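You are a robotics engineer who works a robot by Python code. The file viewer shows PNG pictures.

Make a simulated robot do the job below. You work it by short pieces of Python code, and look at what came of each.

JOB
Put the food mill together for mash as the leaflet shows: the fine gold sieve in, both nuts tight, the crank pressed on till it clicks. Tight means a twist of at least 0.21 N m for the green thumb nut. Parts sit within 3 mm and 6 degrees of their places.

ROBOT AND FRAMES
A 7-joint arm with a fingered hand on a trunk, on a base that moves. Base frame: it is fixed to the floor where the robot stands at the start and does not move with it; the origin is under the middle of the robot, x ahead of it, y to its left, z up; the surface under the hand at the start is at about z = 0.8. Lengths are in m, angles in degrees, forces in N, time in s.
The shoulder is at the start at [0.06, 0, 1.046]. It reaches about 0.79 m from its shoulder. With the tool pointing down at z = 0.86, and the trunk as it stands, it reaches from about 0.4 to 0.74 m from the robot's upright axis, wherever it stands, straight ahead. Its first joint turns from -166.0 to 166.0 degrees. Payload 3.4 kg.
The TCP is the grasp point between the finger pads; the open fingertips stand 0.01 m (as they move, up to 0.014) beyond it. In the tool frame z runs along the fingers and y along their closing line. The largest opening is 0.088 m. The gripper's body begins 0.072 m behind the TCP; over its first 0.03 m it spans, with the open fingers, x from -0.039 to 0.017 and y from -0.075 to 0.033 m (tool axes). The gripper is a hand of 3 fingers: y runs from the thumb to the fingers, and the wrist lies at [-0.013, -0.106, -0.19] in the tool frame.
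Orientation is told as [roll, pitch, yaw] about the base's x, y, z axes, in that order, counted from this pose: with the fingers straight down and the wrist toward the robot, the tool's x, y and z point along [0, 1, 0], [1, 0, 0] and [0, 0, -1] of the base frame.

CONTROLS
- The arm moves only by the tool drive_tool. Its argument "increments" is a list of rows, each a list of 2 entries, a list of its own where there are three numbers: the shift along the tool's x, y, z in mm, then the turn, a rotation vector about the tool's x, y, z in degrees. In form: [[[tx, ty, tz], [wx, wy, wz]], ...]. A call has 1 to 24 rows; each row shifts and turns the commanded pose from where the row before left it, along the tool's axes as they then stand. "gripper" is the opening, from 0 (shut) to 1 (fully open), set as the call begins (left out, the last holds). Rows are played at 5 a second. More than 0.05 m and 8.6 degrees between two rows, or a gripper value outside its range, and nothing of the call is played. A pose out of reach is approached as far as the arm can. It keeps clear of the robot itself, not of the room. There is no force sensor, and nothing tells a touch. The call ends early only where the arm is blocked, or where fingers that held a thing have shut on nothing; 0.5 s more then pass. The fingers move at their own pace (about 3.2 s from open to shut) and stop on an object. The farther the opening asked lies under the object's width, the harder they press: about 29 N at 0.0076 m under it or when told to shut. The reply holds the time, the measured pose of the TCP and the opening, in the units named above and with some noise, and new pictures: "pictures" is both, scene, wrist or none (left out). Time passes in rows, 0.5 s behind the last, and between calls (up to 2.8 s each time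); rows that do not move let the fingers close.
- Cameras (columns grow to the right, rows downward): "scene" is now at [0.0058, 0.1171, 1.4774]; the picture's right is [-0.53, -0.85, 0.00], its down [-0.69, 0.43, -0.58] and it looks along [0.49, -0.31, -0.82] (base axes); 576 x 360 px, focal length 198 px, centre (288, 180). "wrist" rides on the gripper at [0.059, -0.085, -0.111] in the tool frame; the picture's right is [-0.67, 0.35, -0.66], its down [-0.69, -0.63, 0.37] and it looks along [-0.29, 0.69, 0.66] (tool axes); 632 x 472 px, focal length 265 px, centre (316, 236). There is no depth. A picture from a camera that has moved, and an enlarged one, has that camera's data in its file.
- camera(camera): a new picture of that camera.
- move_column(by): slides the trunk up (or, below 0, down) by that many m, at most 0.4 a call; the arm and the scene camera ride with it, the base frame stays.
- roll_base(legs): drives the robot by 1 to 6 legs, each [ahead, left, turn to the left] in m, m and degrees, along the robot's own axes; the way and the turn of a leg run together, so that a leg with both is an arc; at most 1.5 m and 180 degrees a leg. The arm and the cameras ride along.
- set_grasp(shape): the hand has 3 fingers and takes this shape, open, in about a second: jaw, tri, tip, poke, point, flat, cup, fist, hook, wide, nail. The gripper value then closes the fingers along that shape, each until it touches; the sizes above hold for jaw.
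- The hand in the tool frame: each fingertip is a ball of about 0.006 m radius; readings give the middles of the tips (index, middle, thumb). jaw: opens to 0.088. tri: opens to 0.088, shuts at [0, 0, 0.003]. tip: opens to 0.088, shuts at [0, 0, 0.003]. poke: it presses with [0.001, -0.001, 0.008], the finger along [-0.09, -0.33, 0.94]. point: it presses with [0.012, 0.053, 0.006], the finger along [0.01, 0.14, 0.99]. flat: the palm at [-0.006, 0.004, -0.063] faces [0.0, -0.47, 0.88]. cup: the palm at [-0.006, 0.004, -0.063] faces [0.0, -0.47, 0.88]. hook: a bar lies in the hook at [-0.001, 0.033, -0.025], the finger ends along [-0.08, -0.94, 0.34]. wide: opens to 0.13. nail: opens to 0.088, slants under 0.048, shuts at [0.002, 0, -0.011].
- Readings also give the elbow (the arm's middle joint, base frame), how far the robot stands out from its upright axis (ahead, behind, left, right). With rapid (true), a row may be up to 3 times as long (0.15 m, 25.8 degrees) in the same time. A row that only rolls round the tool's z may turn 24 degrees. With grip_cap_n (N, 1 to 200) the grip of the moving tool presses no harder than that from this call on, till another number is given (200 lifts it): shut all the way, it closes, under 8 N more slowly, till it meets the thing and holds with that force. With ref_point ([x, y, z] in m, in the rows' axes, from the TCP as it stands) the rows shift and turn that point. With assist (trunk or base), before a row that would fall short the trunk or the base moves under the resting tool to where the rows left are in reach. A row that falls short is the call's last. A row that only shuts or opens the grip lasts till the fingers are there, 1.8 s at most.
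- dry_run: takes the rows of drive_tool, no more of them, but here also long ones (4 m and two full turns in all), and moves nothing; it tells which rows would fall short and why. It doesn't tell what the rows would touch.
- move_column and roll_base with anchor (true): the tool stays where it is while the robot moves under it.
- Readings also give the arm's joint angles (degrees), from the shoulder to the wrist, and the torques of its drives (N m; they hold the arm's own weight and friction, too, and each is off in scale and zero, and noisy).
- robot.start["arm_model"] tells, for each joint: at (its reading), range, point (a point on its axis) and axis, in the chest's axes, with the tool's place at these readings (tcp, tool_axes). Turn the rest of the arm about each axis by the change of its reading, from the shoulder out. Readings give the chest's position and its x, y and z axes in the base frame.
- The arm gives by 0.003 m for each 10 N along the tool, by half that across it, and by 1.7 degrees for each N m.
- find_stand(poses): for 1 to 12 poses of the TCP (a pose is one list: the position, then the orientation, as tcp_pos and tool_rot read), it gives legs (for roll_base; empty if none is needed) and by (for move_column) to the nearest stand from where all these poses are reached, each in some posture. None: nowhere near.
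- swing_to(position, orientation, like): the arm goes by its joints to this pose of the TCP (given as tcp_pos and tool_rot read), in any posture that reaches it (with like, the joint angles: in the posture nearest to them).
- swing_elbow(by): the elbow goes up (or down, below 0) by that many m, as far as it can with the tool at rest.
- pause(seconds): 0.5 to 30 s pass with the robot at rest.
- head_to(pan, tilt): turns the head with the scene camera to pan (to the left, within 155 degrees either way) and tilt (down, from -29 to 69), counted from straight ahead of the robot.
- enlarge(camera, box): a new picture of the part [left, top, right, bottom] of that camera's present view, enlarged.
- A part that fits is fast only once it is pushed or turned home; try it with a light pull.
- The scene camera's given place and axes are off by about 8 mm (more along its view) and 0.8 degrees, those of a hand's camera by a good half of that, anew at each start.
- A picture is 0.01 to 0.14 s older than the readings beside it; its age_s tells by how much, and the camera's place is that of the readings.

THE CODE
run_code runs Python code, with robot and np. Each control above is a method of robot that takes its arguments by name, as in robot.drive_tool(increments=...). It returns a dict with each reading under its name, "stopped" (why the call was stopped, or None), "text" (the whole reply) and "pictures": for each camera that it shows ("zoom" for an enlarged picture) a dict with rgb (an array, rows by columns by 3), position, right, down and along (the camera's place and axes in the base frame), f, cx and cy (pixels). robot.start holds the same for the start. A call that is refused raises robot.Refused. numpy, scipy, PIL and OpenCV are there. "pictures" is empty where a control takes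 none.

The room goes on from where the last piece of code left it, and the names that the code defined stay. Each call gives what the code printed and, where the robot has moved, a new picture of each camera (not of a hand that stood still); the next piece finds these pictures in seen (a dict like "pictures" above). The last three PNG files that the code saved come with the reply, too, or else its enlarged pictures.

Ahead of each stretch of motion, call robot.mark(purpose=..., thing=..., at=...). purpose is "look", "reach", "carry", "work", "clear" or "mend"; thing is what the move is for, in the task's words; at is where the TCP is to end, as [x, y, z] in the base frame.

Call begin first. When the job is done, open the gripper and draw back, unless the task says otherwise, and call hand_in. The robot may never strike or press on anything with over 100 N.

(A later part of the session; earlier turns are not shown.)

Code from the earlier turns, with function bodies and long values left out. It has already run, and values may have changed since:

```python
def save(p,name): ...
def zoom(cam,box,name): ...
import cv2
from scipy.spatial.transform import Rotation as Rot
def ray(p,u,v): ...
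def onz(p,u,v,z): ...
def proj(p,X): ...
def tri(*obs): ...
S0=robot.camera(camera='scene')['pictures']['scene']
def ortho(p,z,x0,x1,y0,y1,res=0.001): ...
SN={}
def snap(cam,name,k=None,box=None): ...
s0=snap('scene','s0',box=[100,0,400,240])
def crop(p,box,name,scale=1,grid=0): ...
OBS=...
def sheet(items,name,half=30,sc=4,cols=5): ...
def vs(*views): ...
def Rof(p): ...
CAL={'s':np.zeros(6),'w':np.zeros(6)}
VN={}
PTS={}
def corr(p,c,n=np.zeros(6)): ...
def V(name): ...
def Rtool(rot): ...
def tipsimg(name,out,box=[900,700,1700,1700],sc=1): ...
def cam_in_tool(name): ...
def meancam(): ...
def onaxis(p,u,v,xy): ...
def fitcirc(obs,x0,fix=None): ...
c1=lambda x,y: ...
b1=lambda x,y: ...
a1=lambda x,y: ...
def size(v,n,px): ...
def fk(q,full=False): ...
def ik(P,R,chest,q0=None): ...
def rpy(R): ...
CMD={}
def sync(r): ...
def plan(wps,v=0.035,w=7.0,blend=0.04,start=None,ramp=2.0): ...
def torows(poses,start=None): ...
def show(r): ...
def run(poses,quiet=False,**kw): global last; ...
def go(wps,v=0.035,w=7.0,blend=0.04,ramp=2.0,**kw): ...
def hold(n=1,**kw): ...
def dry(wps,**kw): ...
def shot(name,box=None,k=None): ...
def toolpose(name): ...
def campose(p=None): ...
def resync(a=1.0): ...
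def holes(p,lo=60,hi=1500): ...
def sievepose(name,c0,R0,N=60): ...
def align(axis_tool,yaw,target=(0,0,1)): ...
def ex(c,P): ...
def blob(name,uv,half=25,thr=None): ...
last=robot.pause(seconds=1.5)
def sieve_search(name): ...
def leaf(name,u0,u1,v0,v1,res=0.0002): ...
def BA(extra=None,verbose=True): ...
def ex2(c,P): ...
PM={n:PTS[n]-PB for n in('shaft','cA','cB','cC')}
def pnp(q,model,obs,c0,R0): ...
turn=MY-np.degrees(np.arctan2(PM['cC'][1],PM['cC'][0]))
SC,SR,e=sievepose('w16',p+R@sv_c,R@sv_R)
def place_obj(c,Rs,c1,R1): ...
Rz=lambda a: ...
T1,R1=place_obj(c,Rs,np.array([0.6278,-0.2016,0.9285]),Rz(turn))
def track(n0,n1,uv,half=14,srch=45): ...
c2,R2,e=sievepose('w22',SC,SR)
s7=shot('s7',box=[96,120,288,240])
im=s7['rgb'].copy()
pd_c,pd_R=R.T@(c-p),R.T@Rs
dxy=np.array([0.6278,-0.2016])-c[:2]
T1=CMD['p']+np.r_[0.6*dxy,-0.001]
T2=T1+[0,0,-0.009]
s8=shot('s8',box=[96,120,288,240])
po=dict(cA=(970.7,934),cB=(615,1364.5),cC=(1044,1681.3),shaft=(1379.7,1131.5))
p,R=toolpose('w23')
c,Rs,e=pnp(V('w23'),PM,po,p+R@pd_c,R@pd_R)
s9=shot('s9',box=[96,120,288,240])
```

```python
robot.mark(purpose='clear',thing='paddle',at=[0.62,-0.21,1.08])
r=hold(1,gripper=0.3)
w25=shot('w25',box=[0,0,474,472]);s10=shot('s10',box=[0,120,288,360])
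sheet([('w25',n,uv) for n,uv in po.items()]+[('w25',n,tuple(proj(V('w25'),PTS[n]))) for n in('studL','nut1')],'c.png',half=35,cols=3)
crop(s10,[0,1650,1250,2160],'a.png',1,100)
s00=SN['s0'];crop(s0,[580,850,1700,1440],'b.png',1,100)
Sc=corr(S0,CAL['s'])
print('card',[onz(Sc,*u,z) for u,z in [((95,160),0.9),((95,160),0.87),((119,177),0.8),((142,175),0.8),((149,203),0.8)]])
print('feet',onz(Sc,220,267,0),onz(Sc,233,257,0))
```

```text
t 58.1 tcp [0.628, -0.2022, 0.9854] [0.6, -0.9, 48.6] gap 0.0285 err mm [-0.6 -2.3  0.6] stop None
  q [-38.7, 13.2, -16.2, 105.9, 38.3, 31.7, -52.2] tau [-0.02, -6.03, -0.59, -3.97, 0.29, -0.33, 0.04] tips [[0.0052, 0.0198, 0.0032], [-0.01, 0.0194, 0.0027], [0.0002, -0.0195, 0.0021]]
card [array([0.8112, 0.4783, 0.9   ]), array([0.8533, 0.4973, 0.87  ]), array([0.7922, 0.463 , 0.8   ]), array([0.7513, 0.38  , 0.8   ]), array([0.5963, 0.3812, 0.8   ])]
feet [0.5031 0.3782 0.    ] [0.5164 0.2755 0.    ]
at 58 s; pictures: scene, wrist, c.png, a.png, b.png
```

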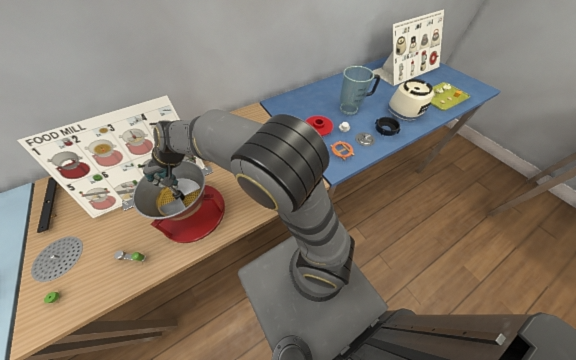

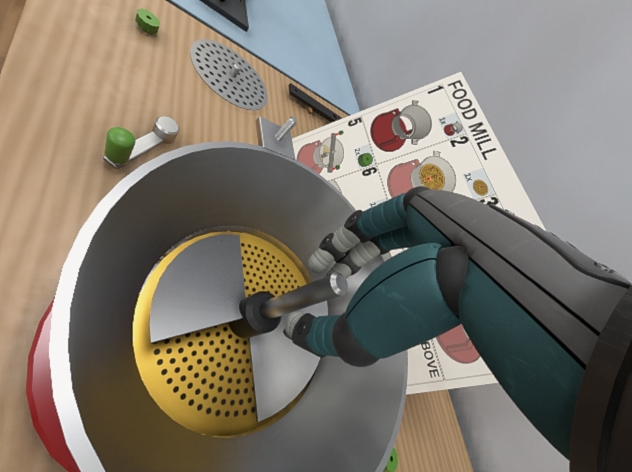

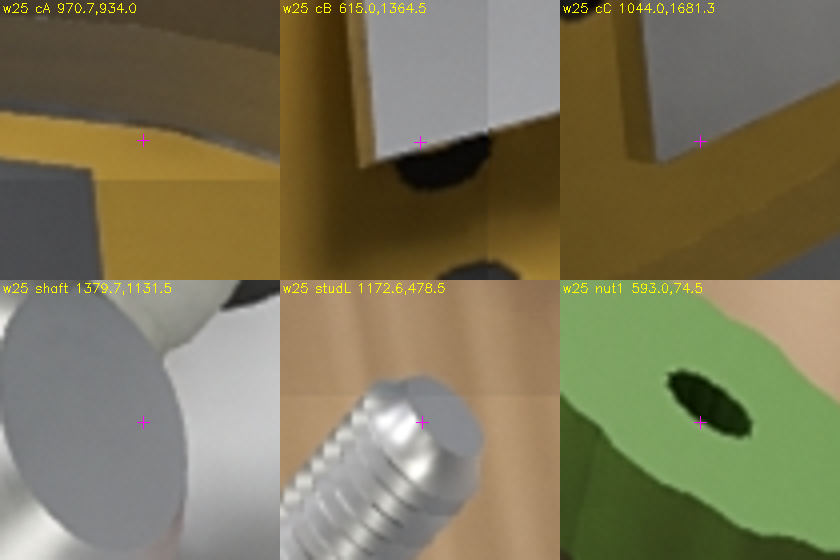

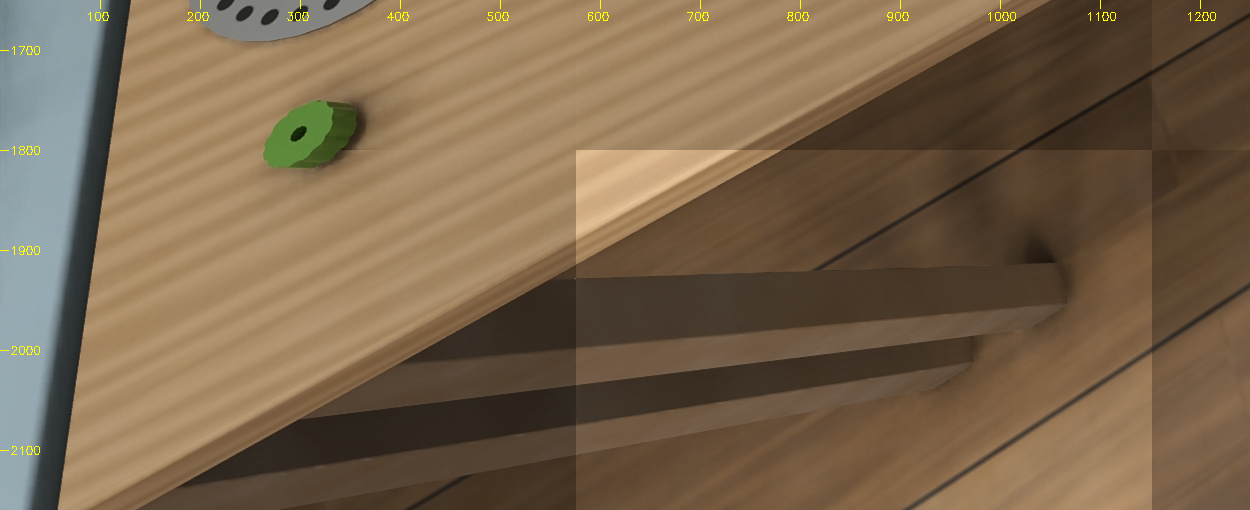

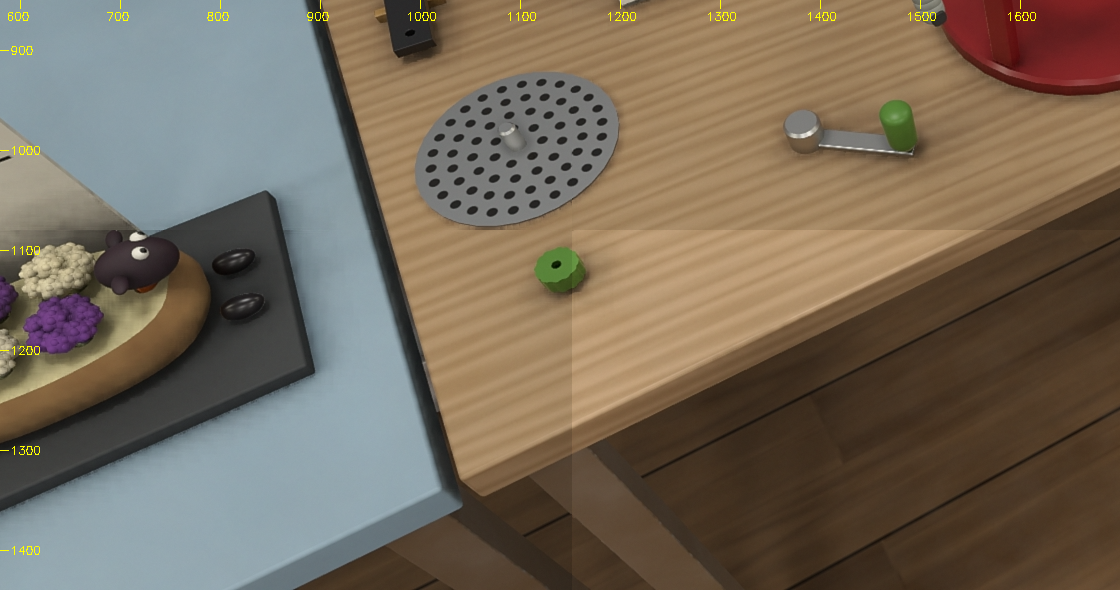

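```python
OBS['w25']=dict(studL=(1178.3,477),nut1=(595.3,69.8));BA(ex2,False);print(VN['w25'],CAL)
po=dict(cA=(958,941.5),cB=(604,1369.3),cC=(1033.7,1686.7),shaft=(1367.3,1130.7))
p,R=toolpose('w25');c,Rs,e=pnp(V('w25'),PM,po,p+R@pd_c,R@pd_R);print('paddle',c,Rs[:,2],np.degrees(Rot.from_matrix(Rs).as_rotvec()),e,'top',c+Rs@PM['shaft']);ST=c+Rs@PM['shaft']
print('legs',[onz(V('s10'),*u,0) for u in[(1067,1953),(1025,1978),(973,2011),(932,2038)]])
bd=PTS['bf']-PTS['bn'];bd/=np.linalg.norm(bd);BY=np.degrees(np.arctan2(bd[1],bd[0]));print(BY,PTS['bc'])
def Rbridge(th): return Rtool([0,0,BY-90])@Rot.from_euler('y',th,degrees=True).as_matrix()
print(Rbridge(25)[:,2])
for th in (20,25,30,35):
    for ch in [(0.235,0.30,1.046),(0.235,0.35,1.046),(0.235,0.35,0.99)]:
        G=PTS['bc']+[0,0,-0.001];q,e=ik(G,Rbridge(th),ch,[0,70,0,40,60,20,30]);print(th,ch,np.round(q),round(e,1),fk(q,True)[2][5]+ch)
    print(robot.find_stand(poses=[[*G,*rpy(Rbridge(th))]])['text'])
```

```text
[-0.0004  0.0003 -0.0006 -0.0018 -0.0001 -0.    ] {'s': array([-0.0048,  0.0003,  0.0106, -0.0189, -0.0036,  0.0078]), 'w': array([-0.0019, -0.0044,  0.0052, -0.0039, -0.0077,  0.0021])}
paddle [ 0.6296 -0.2012  0.9061] [-0.0009 -0.0014  1.    ] [ 0.0631 -0.0699 31.9726] [-0.4 -0.1  0.1 -0.4  0.3  0.2 -0.1  0.2] top [ 0.6293 -0.2012  1.0057]
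legs [array([0.4895, 0.2635, 0.    ]), array([0.4916, 0.3041, 0.    ]), array([0.4925, 0.3537, 0.    ]), array([0.4924, 0.3922, 0.    ])]
-5.825266050614734 [0.9571 0.2462 0.8153]
[ 0.4204 -0.0429 -0.9063]
20 (0.235, 0.3, 1.046) [-11.  90. -43.  14.   2.  68. 115.] 22.0 [0.865  0.355  0.9884]
20 (0.235, 0.35, 1.046) [ -7.  91. -52.  14.  12.  66. 110.] 19.7 [0.8676 0.3573 0.9881]
20 (0.235, 0.35, 0.99) [ -7.  86. -51.  14.  11.  70. 107.] 17.2 [0.8705 0.3579 0.9865]
legs: [[0.3, 0.45, 0.0]]
by: -0.2
25 (0.235, 0.3, 1.046) [-12.  92. -53.  14.  10.  66. 118.] 10.8 [0.8638 0.3585 0.981 ]
25 (0.235, 0.35, 1.046) [ -7.  92. -50.  14.   8.  63. 115.] 8.2 [0.8668 0.3598 0.9808]
25 (0.235, 0.35, 0.99) [ -7.  86. -50.  14.   8.  67. 111.] 5.2 [0.8704 0.3603 0.9803]
legs: [[0.3, 0.45, 0.0]]
by: -0.2
30 (0.235, 0.3, 1.046) [-13.  93. -58.  14.  13.  63. 123.] 0.1 [0.8623 0.3623 0.9722]
30 (0.235, 0.35, 1.046) [-14.  91. -61.  26.  18.  55. 116.] 0.0 [0.8625 0.3623 0.9722]
30 (0.235, 0.35, 0.99) [-17.  83. -62.  33.  20.  56. 111.] 0.0 [0.8625 0.3623 0.9722]
legs: [[0.3, 0.45, 0.0]]
by: -0.2
35 (0.235, 0.3, 1.046) [-25.  91. -67.  37.  23.  50. 122.] 0.0 [0.8492 0.3637 0.9624]
35 (0.235, 0.35, 1.046) [-22.  90. -67.  40.  26.  45. 117.] 0.0 [0.8492 0.3637 0.9624]
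35 (0.235, 0.35, 0.99) [-24.  83. -68.  45.  26.  47. 111.] 0.0 [0.8492 0.3637 0.9624]
legs: [[0.3, 0.45, 0.0]]
by: -0.2
at 58 s; pictures: scene, wrist
```

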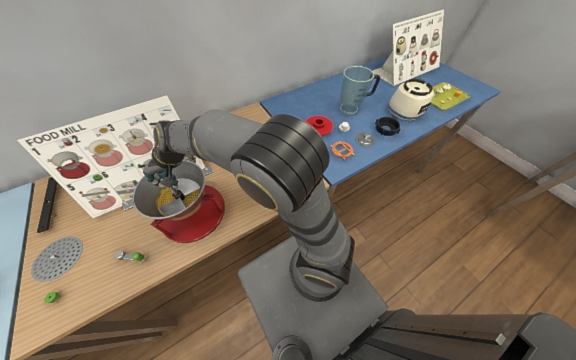

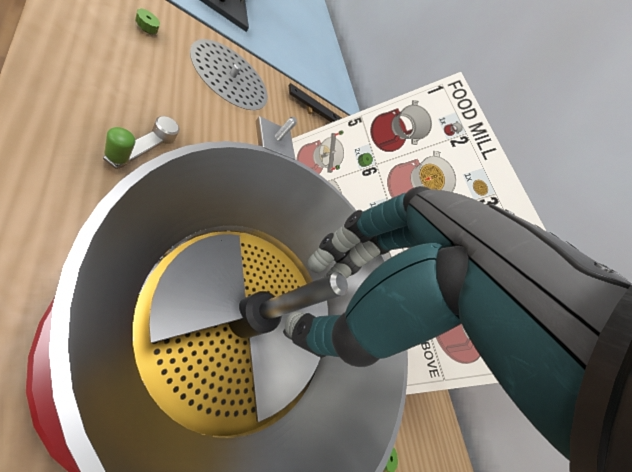

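```python
r=go([(CMD['p']+[0,0,0.05],[0,0,40]),((0.64,-0.185,1.07),[0,0,15])],v=0.03,blend=0.02,gripper=0.52)
base=np.array(last['robot x, y, heading'][:2])
for th,off,bx in [(31,0.005,0.23),(31,0.005,0.215),(25,0.005,0.25),(35,0.005,0.215)]:
    G=PTS['bc']-bd*off+np.r_[base-[bx,0.33],0];print(th,off,bx);dry([(G+[-0.03,0,0.08],Rbridge(th)),(G,None)])
robot.mark(purpose='look',thing='room for the base at the table legs',at=CMD['p'].round(3).tolist())
r=robot.head_to(pan=50,tilt=69);last=r;Sb=r['pictures']['scene'];print(Sb['position'],r['stands out'])
sb=shot('sb',k=3);crop(sb,[0,0,1728,1080],'a.png',0.75,100)
```

```text
t 60.0 tcp [0.6378, -0.1866, 1.0698] [-0.1, 0.1, 15.3] gap 0.0447 err mm [-2.2 -1.6 -0.2] stop None
  q [-65.3, 12.0, -35.0, 92.9, -5.6, 41.9, 20.7] tau [-0.45, -5.18, -1.17, -4.32, -0.19, -0.49, 0.05] tips [[0.0059, 0.0281, 0.0035], [-0.0099, 0.029, 0.0036], [0.0001, -0.0289, 0.0019]]
31 0.005 0.23
every row is in reach
fingertips at the last pose, as now bent (base frame): [[0.889, -0.56, 0.817], [0.875, -0.56, 0.808], [0.889, -0.503, 0.814]]
31 0.005 0.215
would fall short: row 20, 21 (row 20: the arm is stretched; short by 0.016 m and 0.0 degrees; no clear posture reaches the last pose from here; it does with the base 0.1 m ahead and 0.0 to the left; it does with the tool turned by [16.0, -23.0, 11.0] degrees about the base axes; with assist the robot looks for a place from which the rows are in reach)
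fingertips at the last pose, as now bent (base frame): [[0.904, -0.56, 0.816], [0.89, -0.56, 0.808], [0.904, -0.503, 0.814]]
25 0.005 0.25
every row is in reach
fingertips at the last pose, as now bent (base frame): [[0.869, -0.56, 0.816], [0.855, -0.56, 0.809], [0.869, -0.503, 0.814]]
35 0.005 0.215
would fall short: row 21 (row 21: the arm is stretched; short by 0.005 m and 0.0 degrees; the last pose is in reach with the trunk moved by -0.05 m; with assist the robot looks for a place from which the rows are in reach)
fingertips at the last pose, as now bent (base frame): [[0.904, -0.56, 0.817], [0.891, -0.56, 0.808], [0.904, -0.503, 0.814]]
[ 0.1386 -0.2437  1.4604] [0.537, 0.261, 0.311, 0.263]
at 62 s; pictures: scene, wrist, a.png
```

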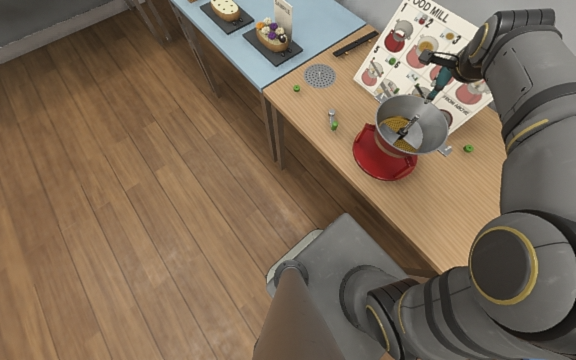

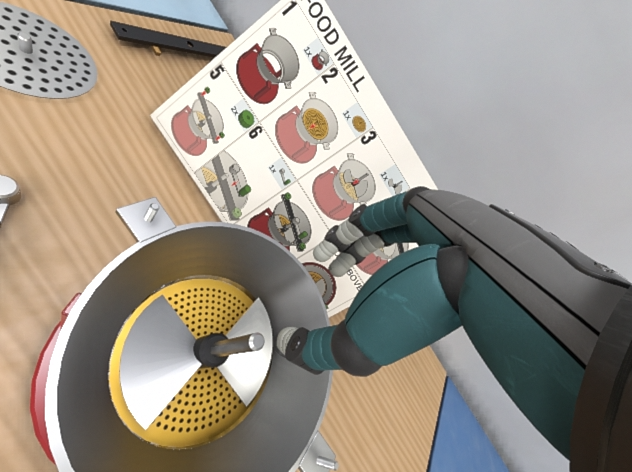

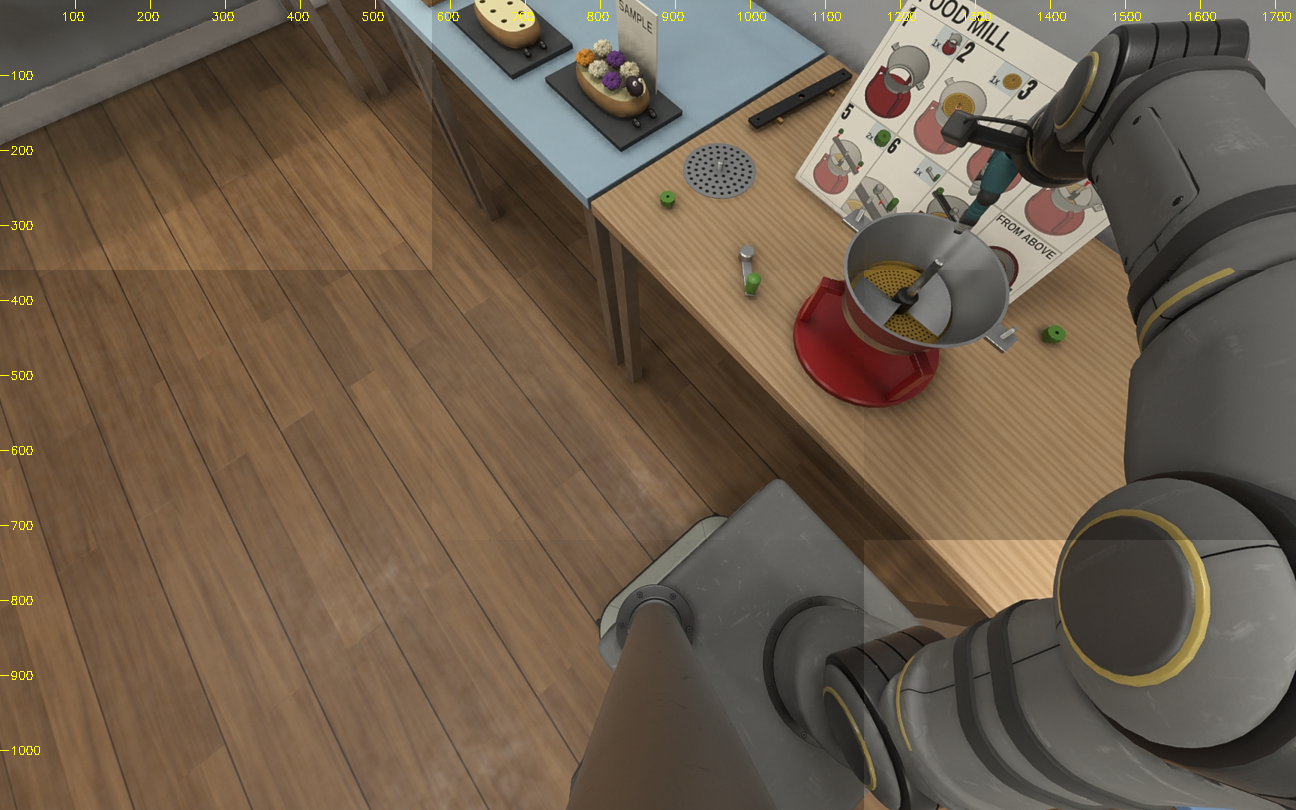

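```python
sb2=shot('sb2',box=[200,180,380,330]);crop(sb2,[1500,1250,2150,1850],'a.png',1.8,50)
w26=shot('w26',box=[0,0,474,472]);PTS['top']=ST
sheet([('w26',n,tuple(proj(V('w26'),PTS[n]))) for n in('studL','studR','top','gpin','bn','bc')],'b.png',half=45,cols=3)
```

```text
at 62 s; pictures: a.png, b.png
```

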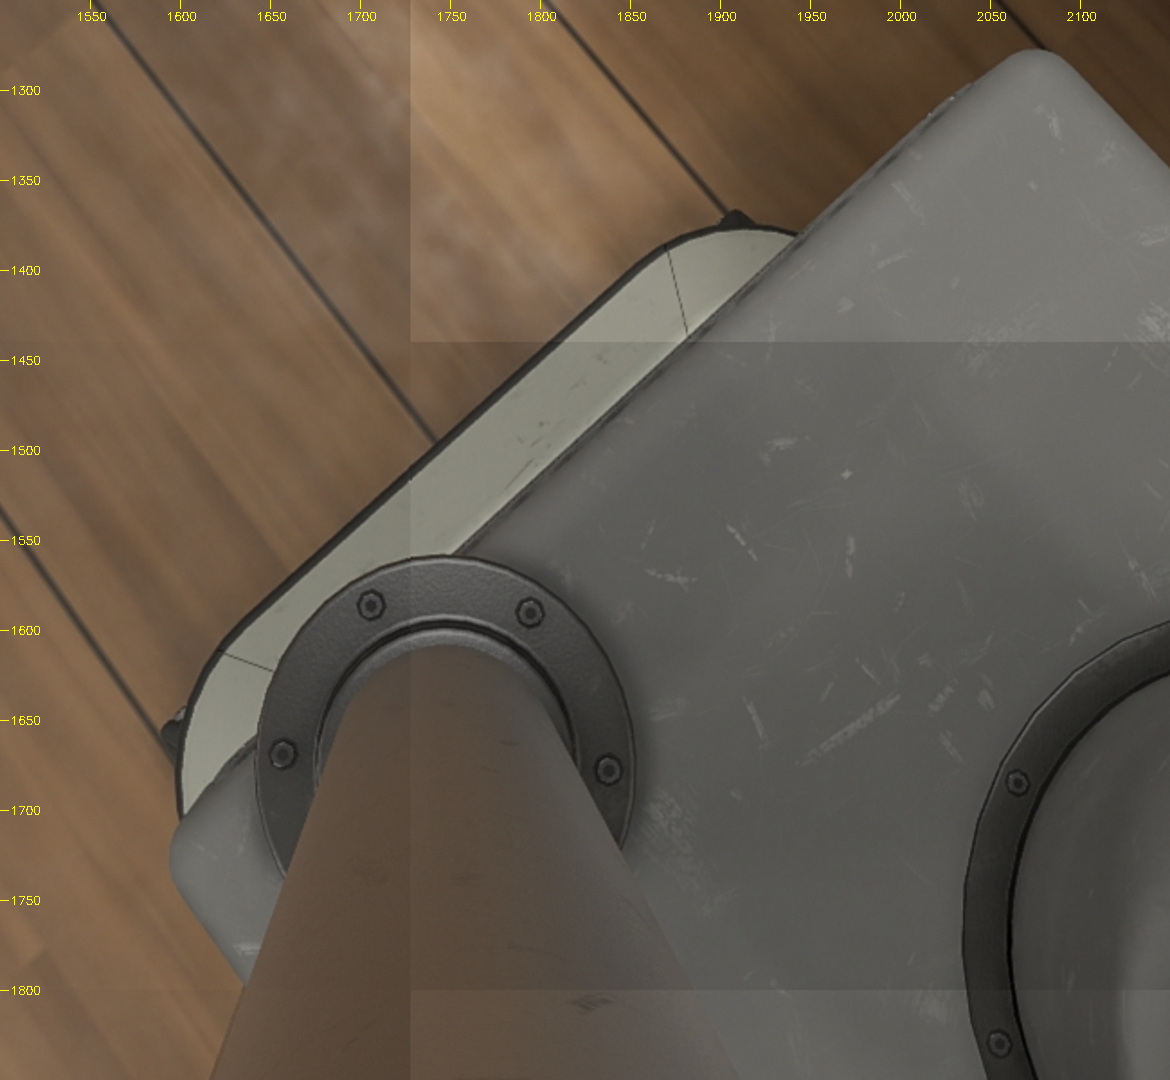

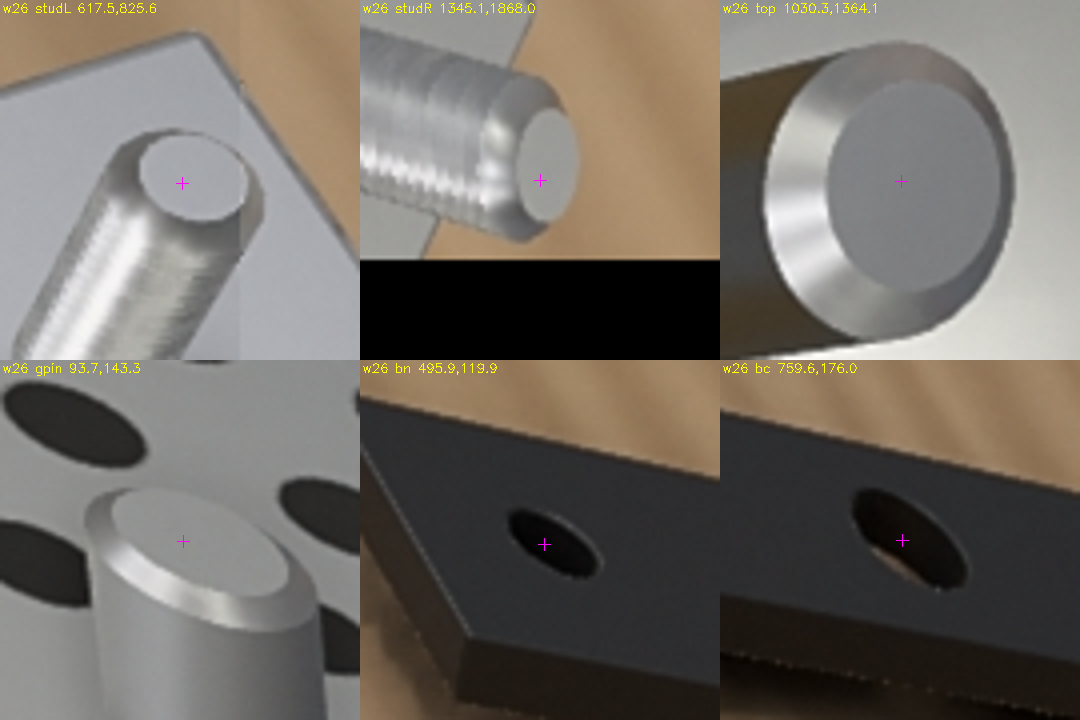

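```python
b3=np.r_[base,0]
for z in (0.06,0.15,0.25):
    print(z,[onz(V('sb2'),*u,z)[:2]-base for u in[(1870,1386),(1622,1612),(1908,1366),(1589,1655),(1945,1379),(1598,1705)]])
print('plate',tri((V('sb2'),2074,1272),(V('s10'),239*6-5,269*6)),[onz(V('sb2'),2074,1270,z)-b3 for z in(0.87,0.89)])
OBS['w26']=dict(studL=(620.5,824),studR=(1346.8,1864.3),top=(1033.5,1365.3),gpin=(98,143.5),bn=(498.3,119.7),bc=(761.7,175.7));OBS['w25']['top']=(1367.3,1130.7)
BA(ex2,False);print(VN['w26'],CAL,{n:PTS[n] for n in('studL','studR','top','bc')})
k=onz(V('w26'),477.7,143,PTS['bc'][2]);print(k,onaxis(V('w26'),474,159.5,k))
print('stick',[onz(V('s0'),*u,0.8035) for u in[(937,757),(1000,742),(957,866),(1023,847)]])
```

```text
0.06 [array([0.1836, 0.2171]), array([-0.1783,  0.2163]), array([0.2318, 0.2053]), array([-0.2309,  0.2064]), array([0.2539, 0.1674]), array([-0.2529,  0.1631])]
0.15 [array([0.1701, 0.2167]), array([-0.1683,  0.2159]), array([0.2152, 0.2056]), array([-0.2176,  0.2067]), array([0.2358, 0.1702]), array([-0.2382,  0.1662])]
0.25 [array([0.1551, 0.2161]), array([-0.1573,  0.2155]), array([0.1967, 0.2059]), array([-0.2028,  0.2069]), array([0.2158, 0.1732]), array([-0.2218,  0.1696])]
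plate (array([ 0.3536, -0.2614,  0.8241]), [0.0005, 0.0005]) [array([0.1759, 0.1888, 0.87  ]), array([0.1689, 0.1895, 0.89  ])]
[-0.0003 -0.0001 -0.0001  0.0002  0.001   0.0002] {'s': array([-0.005 ,  0.0002,  0.0103, -0.019 , -0.0033,  0.0077]), 'w': array([-0.0019, -0.0045,  0.005 , -0.0042, -0.0078,  0.0019])} {'studL': array([ 0.6309, -0.0865,  0.9961]), 'studR': array([ 0.626 , -0.315 ,  0.9961]), 'top': array([ 0.6287, -0.2015,  1.0064]), 'bc': array([0.9572, 0.2463, 0.8151])}
[0.8285 0.2453 0.8151] (np.float64(0.8074), np.float64(0.0002))
stick [array([1.0314, 0.2638, 0.8035]), array([1.0222, 0.2146, 0.8035]), array([0.8911, 0.2778, 0.8035]), array([0.8844, 0.2293, 0.8035])]
at 62 s; pictures: none, as the robot has not moved
```

```python
robot.mark(purpose='reach',thing='bridge bar',at=[0.952,0.247,0.815])
robot.head_to(pan=-15,tilt=48)
last=robot.roll_base(legs=[[0.015,0.45,0]]);print(last['stopped'],last['robot x, y, heading'],last['tcp_pos'])
assert not last['stopped']
bx,by,_=last['robot x, y, heading']
last=robot.roll_base(legs=[[0.2-bx,0.335-by,0]],anchor=True);print(last['text']);sync(last)
```

```text
None [0.1743, -0.0081, 0.2] [0.65, 0.2572, 1.0714]
time: 74.1
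tcp_pos: [0.651, 0.2609, 1.0706]
tool_rot: [0.0, 0.0, 15.7]
finger_gap: 0.0447
shape: jaw
fingertips: [[0.0059, 0.0281, 0.0035], [-0.0099, 0.029, 0.0036], [0.0001, -0.0289, 0.0019]]
joint angles: [-59.5, -21.4, -69.2, 110.5, -3.6, 44.1, -28.0]
joint torques: [-0.23, 0.52, 1.88, -4.01, 0.26, -0.54, 0.01]
elbow: [0.2472, 0.2525, 1.2939]
trunk travel left (down, up): [-0.519, 0.071]
robot x, y, heading: [0.1984, 0.3424, 0.2]
stands out: [0.511, 0.262, 0.271, 0.27]
chest position: [0.197, 0.3413, 1.0459]
chest axes: [[1.0, 0.0039, 0.0006], [-0.0039, 1.0, -0.0001], [-0.0006, 0.0001, 1.0]]
head pan, tilt: [-15.0, 48.1]
at 74 s; pictures: scene, wrist
```

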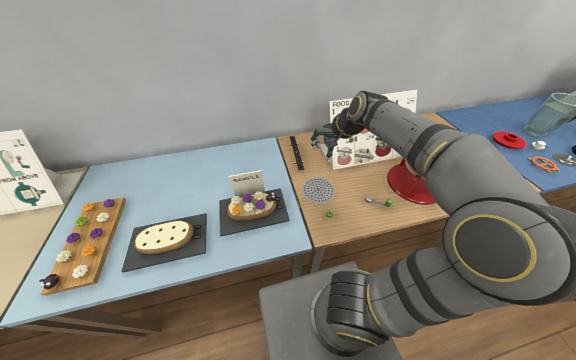

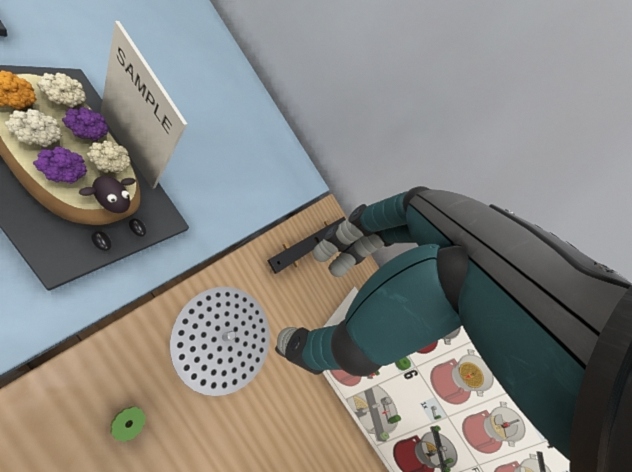

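```python
s11=shot('s11',box=[192,60,480,300]);w27=shot('w27',box=[0,0,474,472])
for v in('s11','w27'):
    print(v,{n:np.round(np.array(blob(v,proj(V(v),PTS[n]),14))-proj(V(v),PTS[n]),1) for n in('nut1',)})
print('card',tri((V('s11'),263*6,169.5*6),(V('w27'),186*4,123*4)))
sheet([('s11',n,tuple(proj(V('s11'),PTS[n]))) for n in('nut1','gpin','hub','bn','bc','bf','lbl')]+[('w27',n,tuple(proj(V('w27'),PTS[n]))) for n in('nut1','gpin','bn')],'b.png')
crop(s11,[1500,1300,2250,1800],'a.png',1.5,50)
```

```text
s11 {'nut1': array([ 0. , -0.8])}
w27 {'nut1': array([1.7, 4. ])}
card (array([0.7356, 0.4418, 0.9583]), [0.0011, 0.0011])
at 74 s; pictures: b.png, a.png
```

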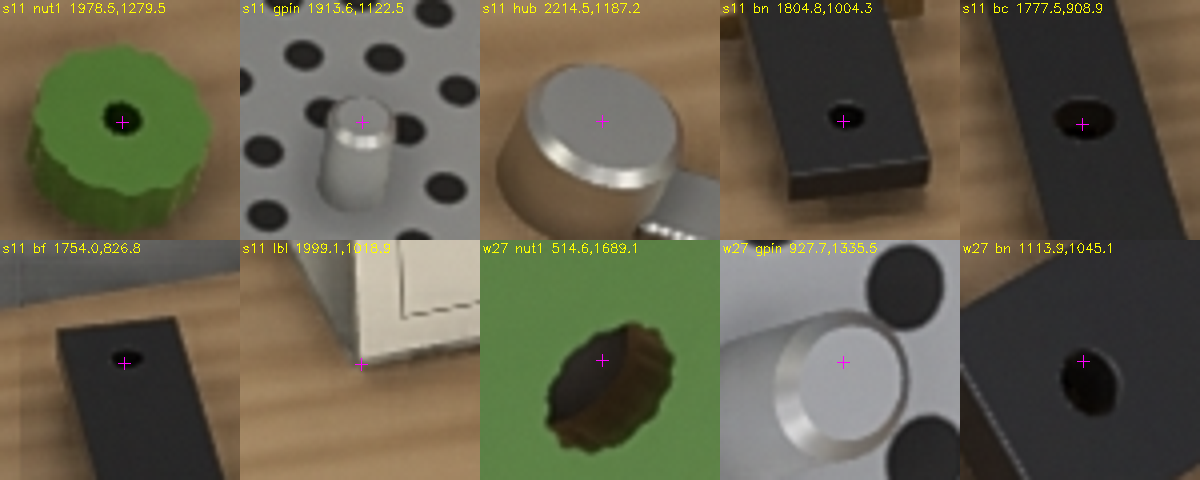

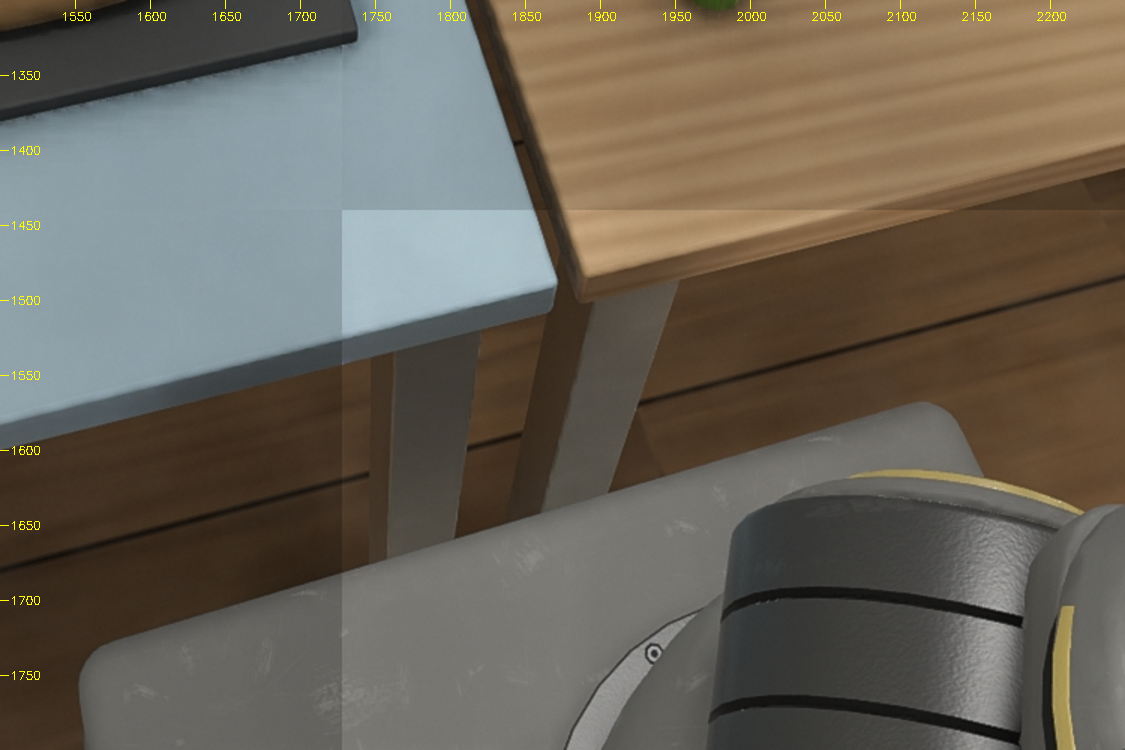

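```python
OBS['w27']=dict(nut1=(516.5,1696),gpin=(929.3,1340.5),bn=(1115.7,1050.5))
OBS['s11']=dict(nut1=(1978.6,1278.6),gpin=(1913.6,1121.3),hub=(2214.7,1186.3),bn=(1805.7,1003),bc=(1778.2,907.6),bf=(1754.7,825.8),lbl=(1999.3,1018))
last=robot.roll_base(legs=[[0.034,0,0]]);print(last['stopped'],last['robot x, y, heading'],last['chest position'],last['tcp_pos'])
assert not last['stopped']
def sync2():
    sync(last);resync(0.5)
sync2();BA(ex2,False);print(CAL,{n:PTS[n] for n in('bn','bc','bf','nut1','hub')})
TH=30;Rg=Rbridge(TH)
tipmid=np.array([-0.002,0,0.0033])
G=PTS['bc']-bd*0.005+[0,0,-0.0038+0.0006]-Rg@tipmid;print(G,rpy(Rg))
wp=[(G+[-0.02,0,0.17],Rg),(G+[0,0,0.04],None)]
dry(wp+[(G,None)])
```

```text
None [0.2328, 0.3384, 0.4] [0.2314, 0.3417, 1.0461] [0.6829, 0.2614, 1.0713]
{'s': array([-0.005 ,  0.0004,  0.0104, -0.019 , -0.0035,  0.008 ]), 'w': array([-0.0019, -0.0045,  0.0048, -0.0038, -0.0075,  0.0022])} {'bn': array([0.8431, 0.2573, 0.8159]), 'bc': array([0.9567, 0.2458, 0.8159]), 'bf': array([1.07  , 0.2342, 0.8159]), 'nut1': array([0.576 , 0.2251, 0.8175]), 'hub': array([0.5997, 0.0438, 0.8199])}
[0.9518 0.2463 0.8166] [ 30.       0.     -95.8253]
every row is in reach
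fingertips at the last pose, as now bent (base frame): [[0.957, 0.218, 0.816], [0.943, 0.219, 0.808], [0.957, 0.276, 0.814]]
at 75 s; pictures: scene, wrist
```

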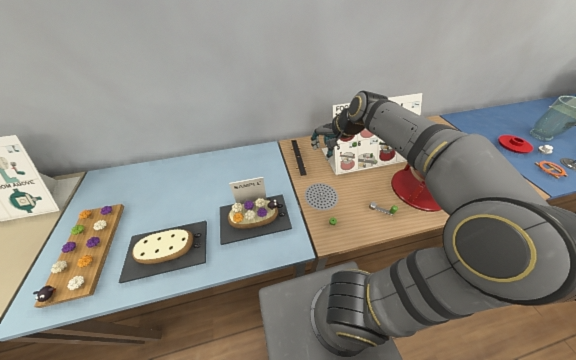

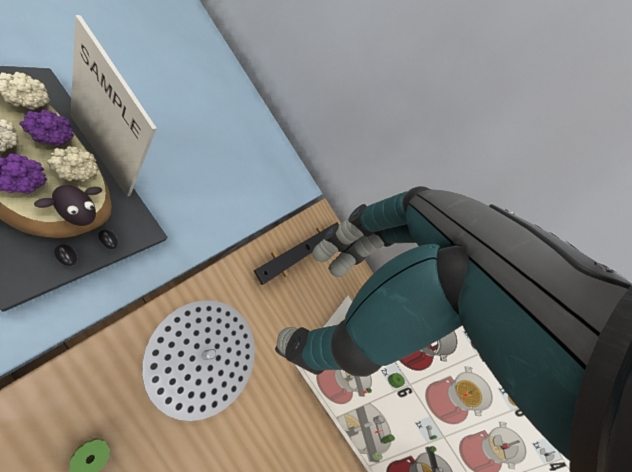

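```python
r=go([(G+[-0.02,0,0.17],Rg),(G+[0,0,0.05],None)],v=0.03,w=7.5,blend=0.05);print(r['elbow'],r['chest position'])
w28=shot('w28');s12=shot('s12',box=[192,60,480,300]);print(campose()[0])
crop(w28,[0,0,2528,1888],'a.png',0.5,200)
sheet([('w28',n,tuple(proj(V('w28'),PTS[n]))) for n in('bn','bc','bf','lbl','gpin','hub')],'b.png',half=55,sc=3,cols=3)
```

```text
t 80.0 tcp [0.9525, 0.2449, 0.8642] [29.8, 0.0, -95.9] gap 0.0447 err mm [ 0.7 -1.4 -2.4] stop None
  q [-19.5, 89.6, -81.3, 33.0, 42.6, 58.6, 106.2] tau [-0.57, -10.56, -3.69, -0.42, -0.44, -0.47, -0.01] tips [[0.0059, 0.0281, 0.0035], [-0.0099, 0.029, 0.0036], [0.0001, -0.0289, 0.0019]]
[0.5509, 0.3957, 1.0438] [0.2339, 0.3424, 1.0456]
[0.9541 0.2451 0.8636]
at 80 s; pictures: scene, wrist, a.png, b.png
```

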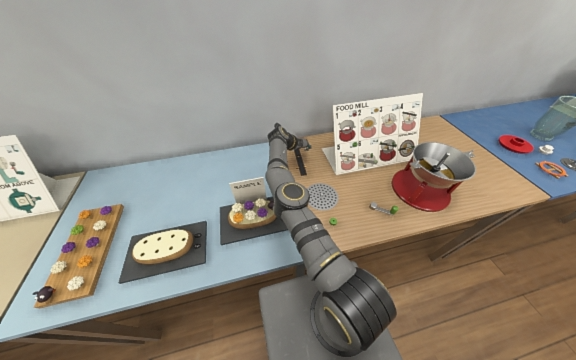

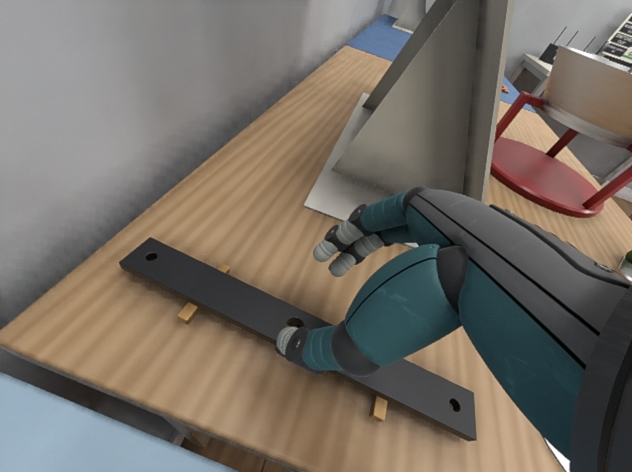

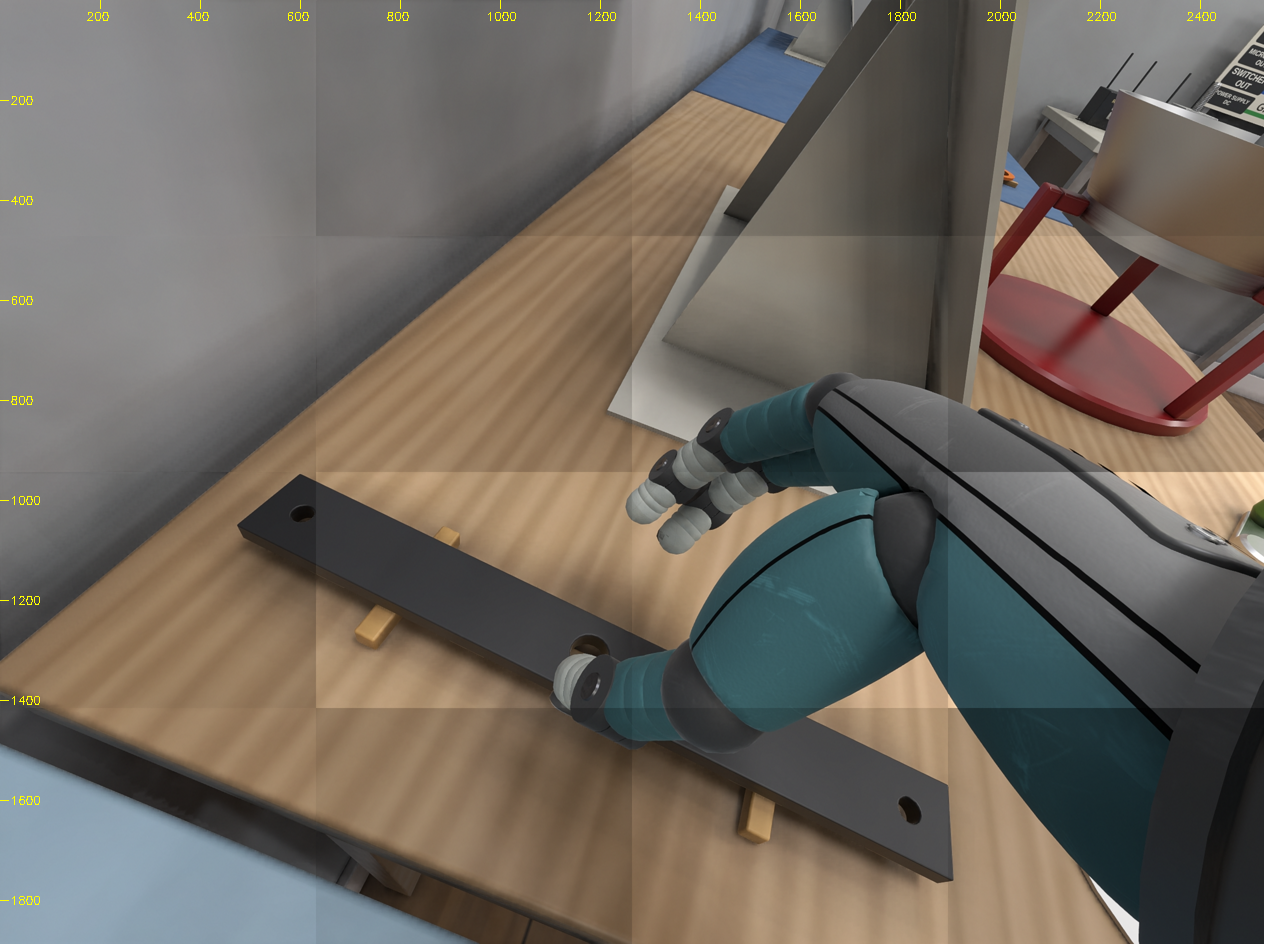

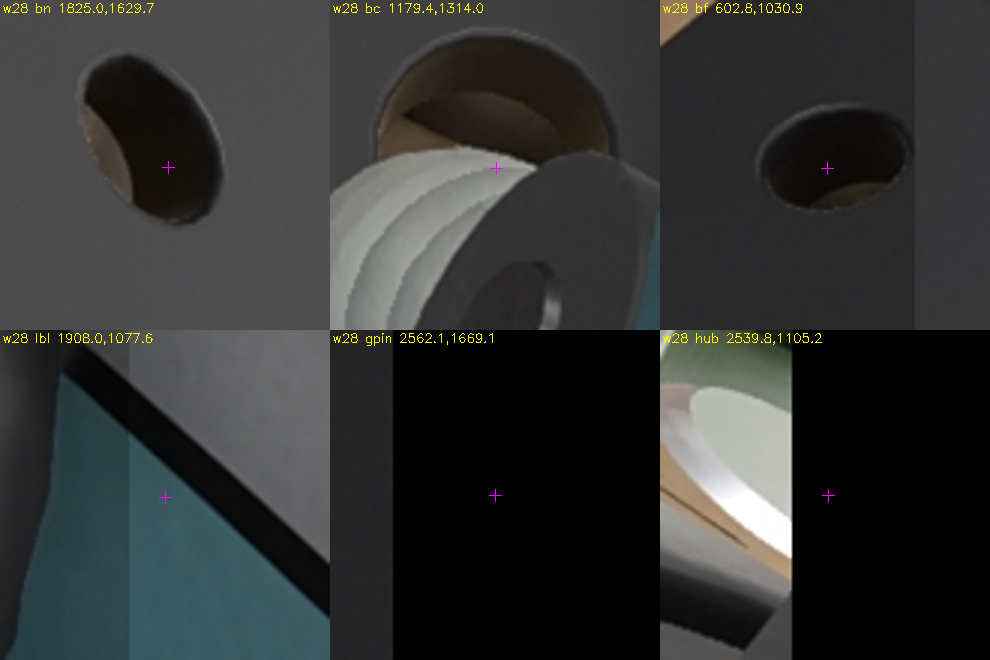

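```python
OBS['w28']=dict(bn=(1819.7,1620.3),bf=(605,1027.3))
BA(ex2,False);print(VN['w28'],CAL,{n:PTS[n] for n in('bn','bc','bf','nut1','studL','studR','top')})
card=np.array([0.7356,0.4418,0.9583]);ch=np.array(last['chest position'])
for q in (np.array(last['joint angles']),ik(G,Rg,ch,last['joint angles'])[0]):
    P,RR,pts,axs=fk(q,True);a=pts[4]+ch;d=axs[4];v=card-a;print(np.round(q),np.linalg.norm(v-(v@d)*d),a+(v@d)*d)
im=s12['rgb'].copy();P,RR,pts,axs=fk(last['joint angles'],True);a=pts[4]+ch;d=axs[4];X=a+((card-a)@d)*d
for Y in (card,X,X+[0,0.04,0],X-[0,0.04,0]): cv2.drawMarker(im,tuple(np.round(proj(V('s12'),Y)).astype(int)),(255,0,255),cv2.MARKER_CROSS,9,1)
crop({'rgb':im},[1450,700,2000,1300],'a.png',1.7,50)
p,R=toolpose('w28');print(p,rpy(R),CMD['p'])
bcs=dict(k1=(600,948),k2=(474,1050),k3=(1896,1570),k4=(1906,1759),k2b=(487,1075),k4b=(1876,1765))
sheet([('w28',n,u) for n,u in bcs.items()],'b.png',cols=3)
```

```text
[-0.0002  0.0007  0.0004  0.0003 -0.0001 -0.0007] {'s': array([-0.0051,  0.0003,  0.0105, -0.019 , -0.0031,  0.0081]), 'w': array([-0.0019, -0.0044,  0.0048, -0.0042, -0.0074,  0.0024])} {'bn': array([0.8432, 0.257 , 0.8159]), 'bc': array([0.9568, 0.2454, 0.8158]), 'bf': array([1.07  , 0.2338, 0.8158]), 'nut1': array([0.5761, 0.2249, 0.8174]), 'studL': array([ 0.6308, -0.0868,  0.9963]), 'studR': array([ 0.6258, -0.3151,  0.9963]), 'top': array([ 0.6285, -0.2017,  1.0066])}
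[-20.  90. -81.  33.  43.  59. 106.] 0.09142080041148602 [0.7294 0.39   1.0334]
[-20.  95. -81.  32.  43.  55. 110.] 0.06271378266477871 [0.73   0.3911 0.9948]
[0.9538 0.2458 0.864 ] [ 29.8035   0.1014 -95.8748] [0.9518 0.2463 0.8666]
at 80 s; pictures: a.png, b.png
```

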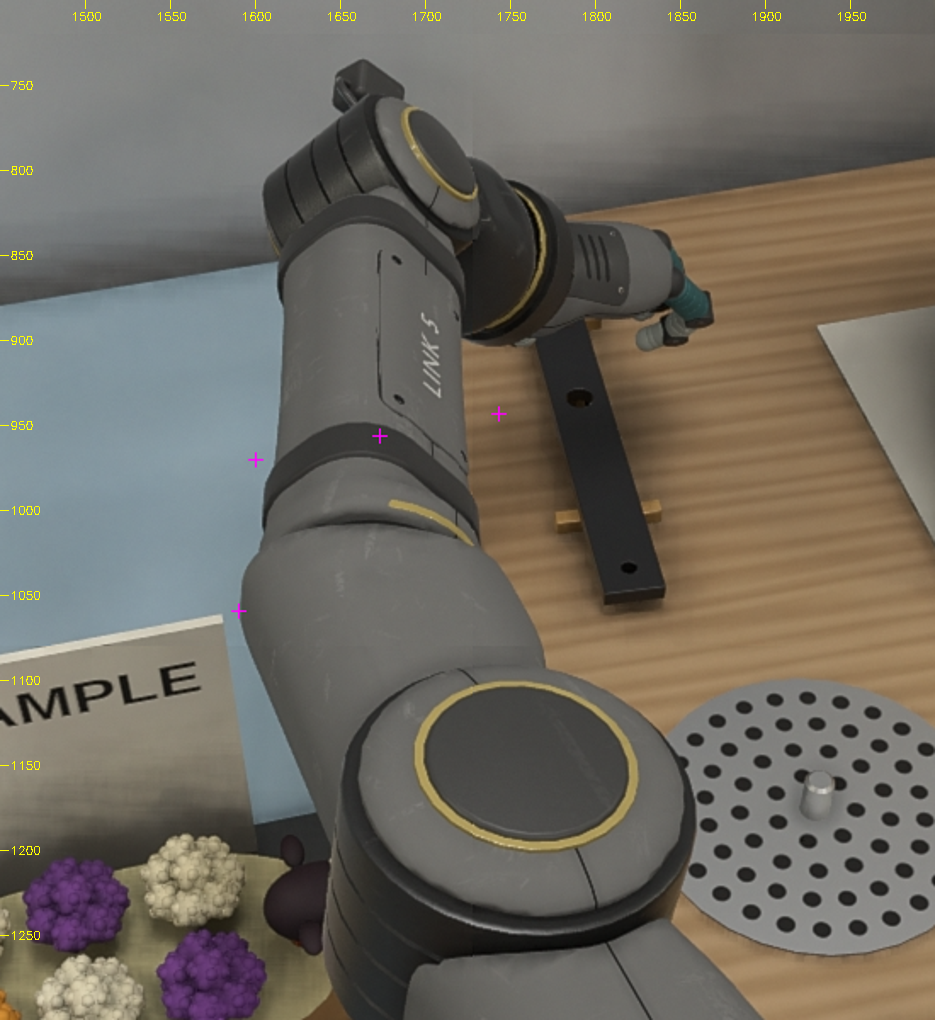

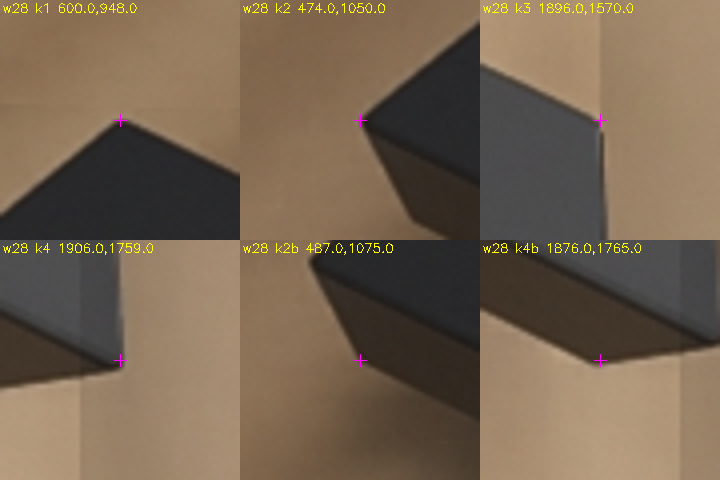

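```python
bd=PTS['bf']-PTS['bn'];bd[2]=0;bd/=np.linalg.norm(bd);RB=np.stack([bd,np.cross([0,0,1],bd),[0,0,1]],1);B0=(PTS['bn']+PTS['bf'])/2
bcs.update(k4=(1906.5,1760),k4b=(1875,1765.5))
BM={n:RB.T@(PTS[n]-B0) for n in('bn','bf')};BM['bc']=np.zeros(3)
for n in('k1','k2','k3','k4'): BM[n]=RB.T@(onz(V('w28'),*bcs[n],B0[2])-B0)
for n in('k2','k4'): BM[n+'b']=np.r_[BM[n][:2],onaxis(V('w28'),*bcs[n+'b'],B0+RB@BM[n])[0]-B0[2]]
print(BM)
T1=CMD['p']+[0,0,-0.047]
r=run(plan([(T1,None)],v=0.015)+[(T1,CMD['R'])],gripper=0.45);print(r['elbow'])
w29=shot('w29');p,R=toolpose('w29');print(p,[RB.T@(p+R@np.array(t)-B0) for t in r['fingertips']])
crop(w29,[200,600,2300,1888],'a.png',0.6,200)
sheet([('w29',n,tuple(proj(V('w29'),B0+RB@BM[n]))) for n in BM],'b.png',half=55,sc=3,cols=3)
```

```text
{'bn': array([-0.114, -0.   ,  0.   ]), 'bf': array([ 0.114, -0.   , -0.   ]), 'bc': array([0., 0., 0.]), 'k1': array([ 0.1274, -0.0135,  0.    ]), 'k2': array([0.1275, 0.0139, 0.    ]), 'k3': array([-0.1276, -0.0138,  0.    ]), 'k4': array([-0.1276,  0.0137,  0.    ]), 'k2b': array([ 0.1275,  0.0139, -0.0075]), 'k4b': array([-0.1276,  0.0137, -0.0074])}
t 81.5 tcp [0.9524, 0.2467, 0.8187] [29.8, -0.1, -95.7] gap 0.0402 err mm [ 0.6  0.4 -0.9] stop None
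  q [-17.2, 94.6, -80.6, 28.3, 41.6, 56.9, 111.2] tau [0.32, -10.39, -3.51, -0.64, -0.52, -0.34, 0.06] tips [[0.0052, 0.0256, 0.0025], [-0.009, 0.0259, 0.0027], [-0.0006, -0.0261, 0.0018]]
[0.5474, 0.3876, 1.0213]
[0.9519 0.2461 0.8183] [array([ 0.001 , -0.0253,  0.0029]), array([-0.0112, -0.0256, -0.0044]), array([-0.0044,  0.0264,  0.0006])]
at 82 s; pictures: scene, wrist, a.png, b.png
```

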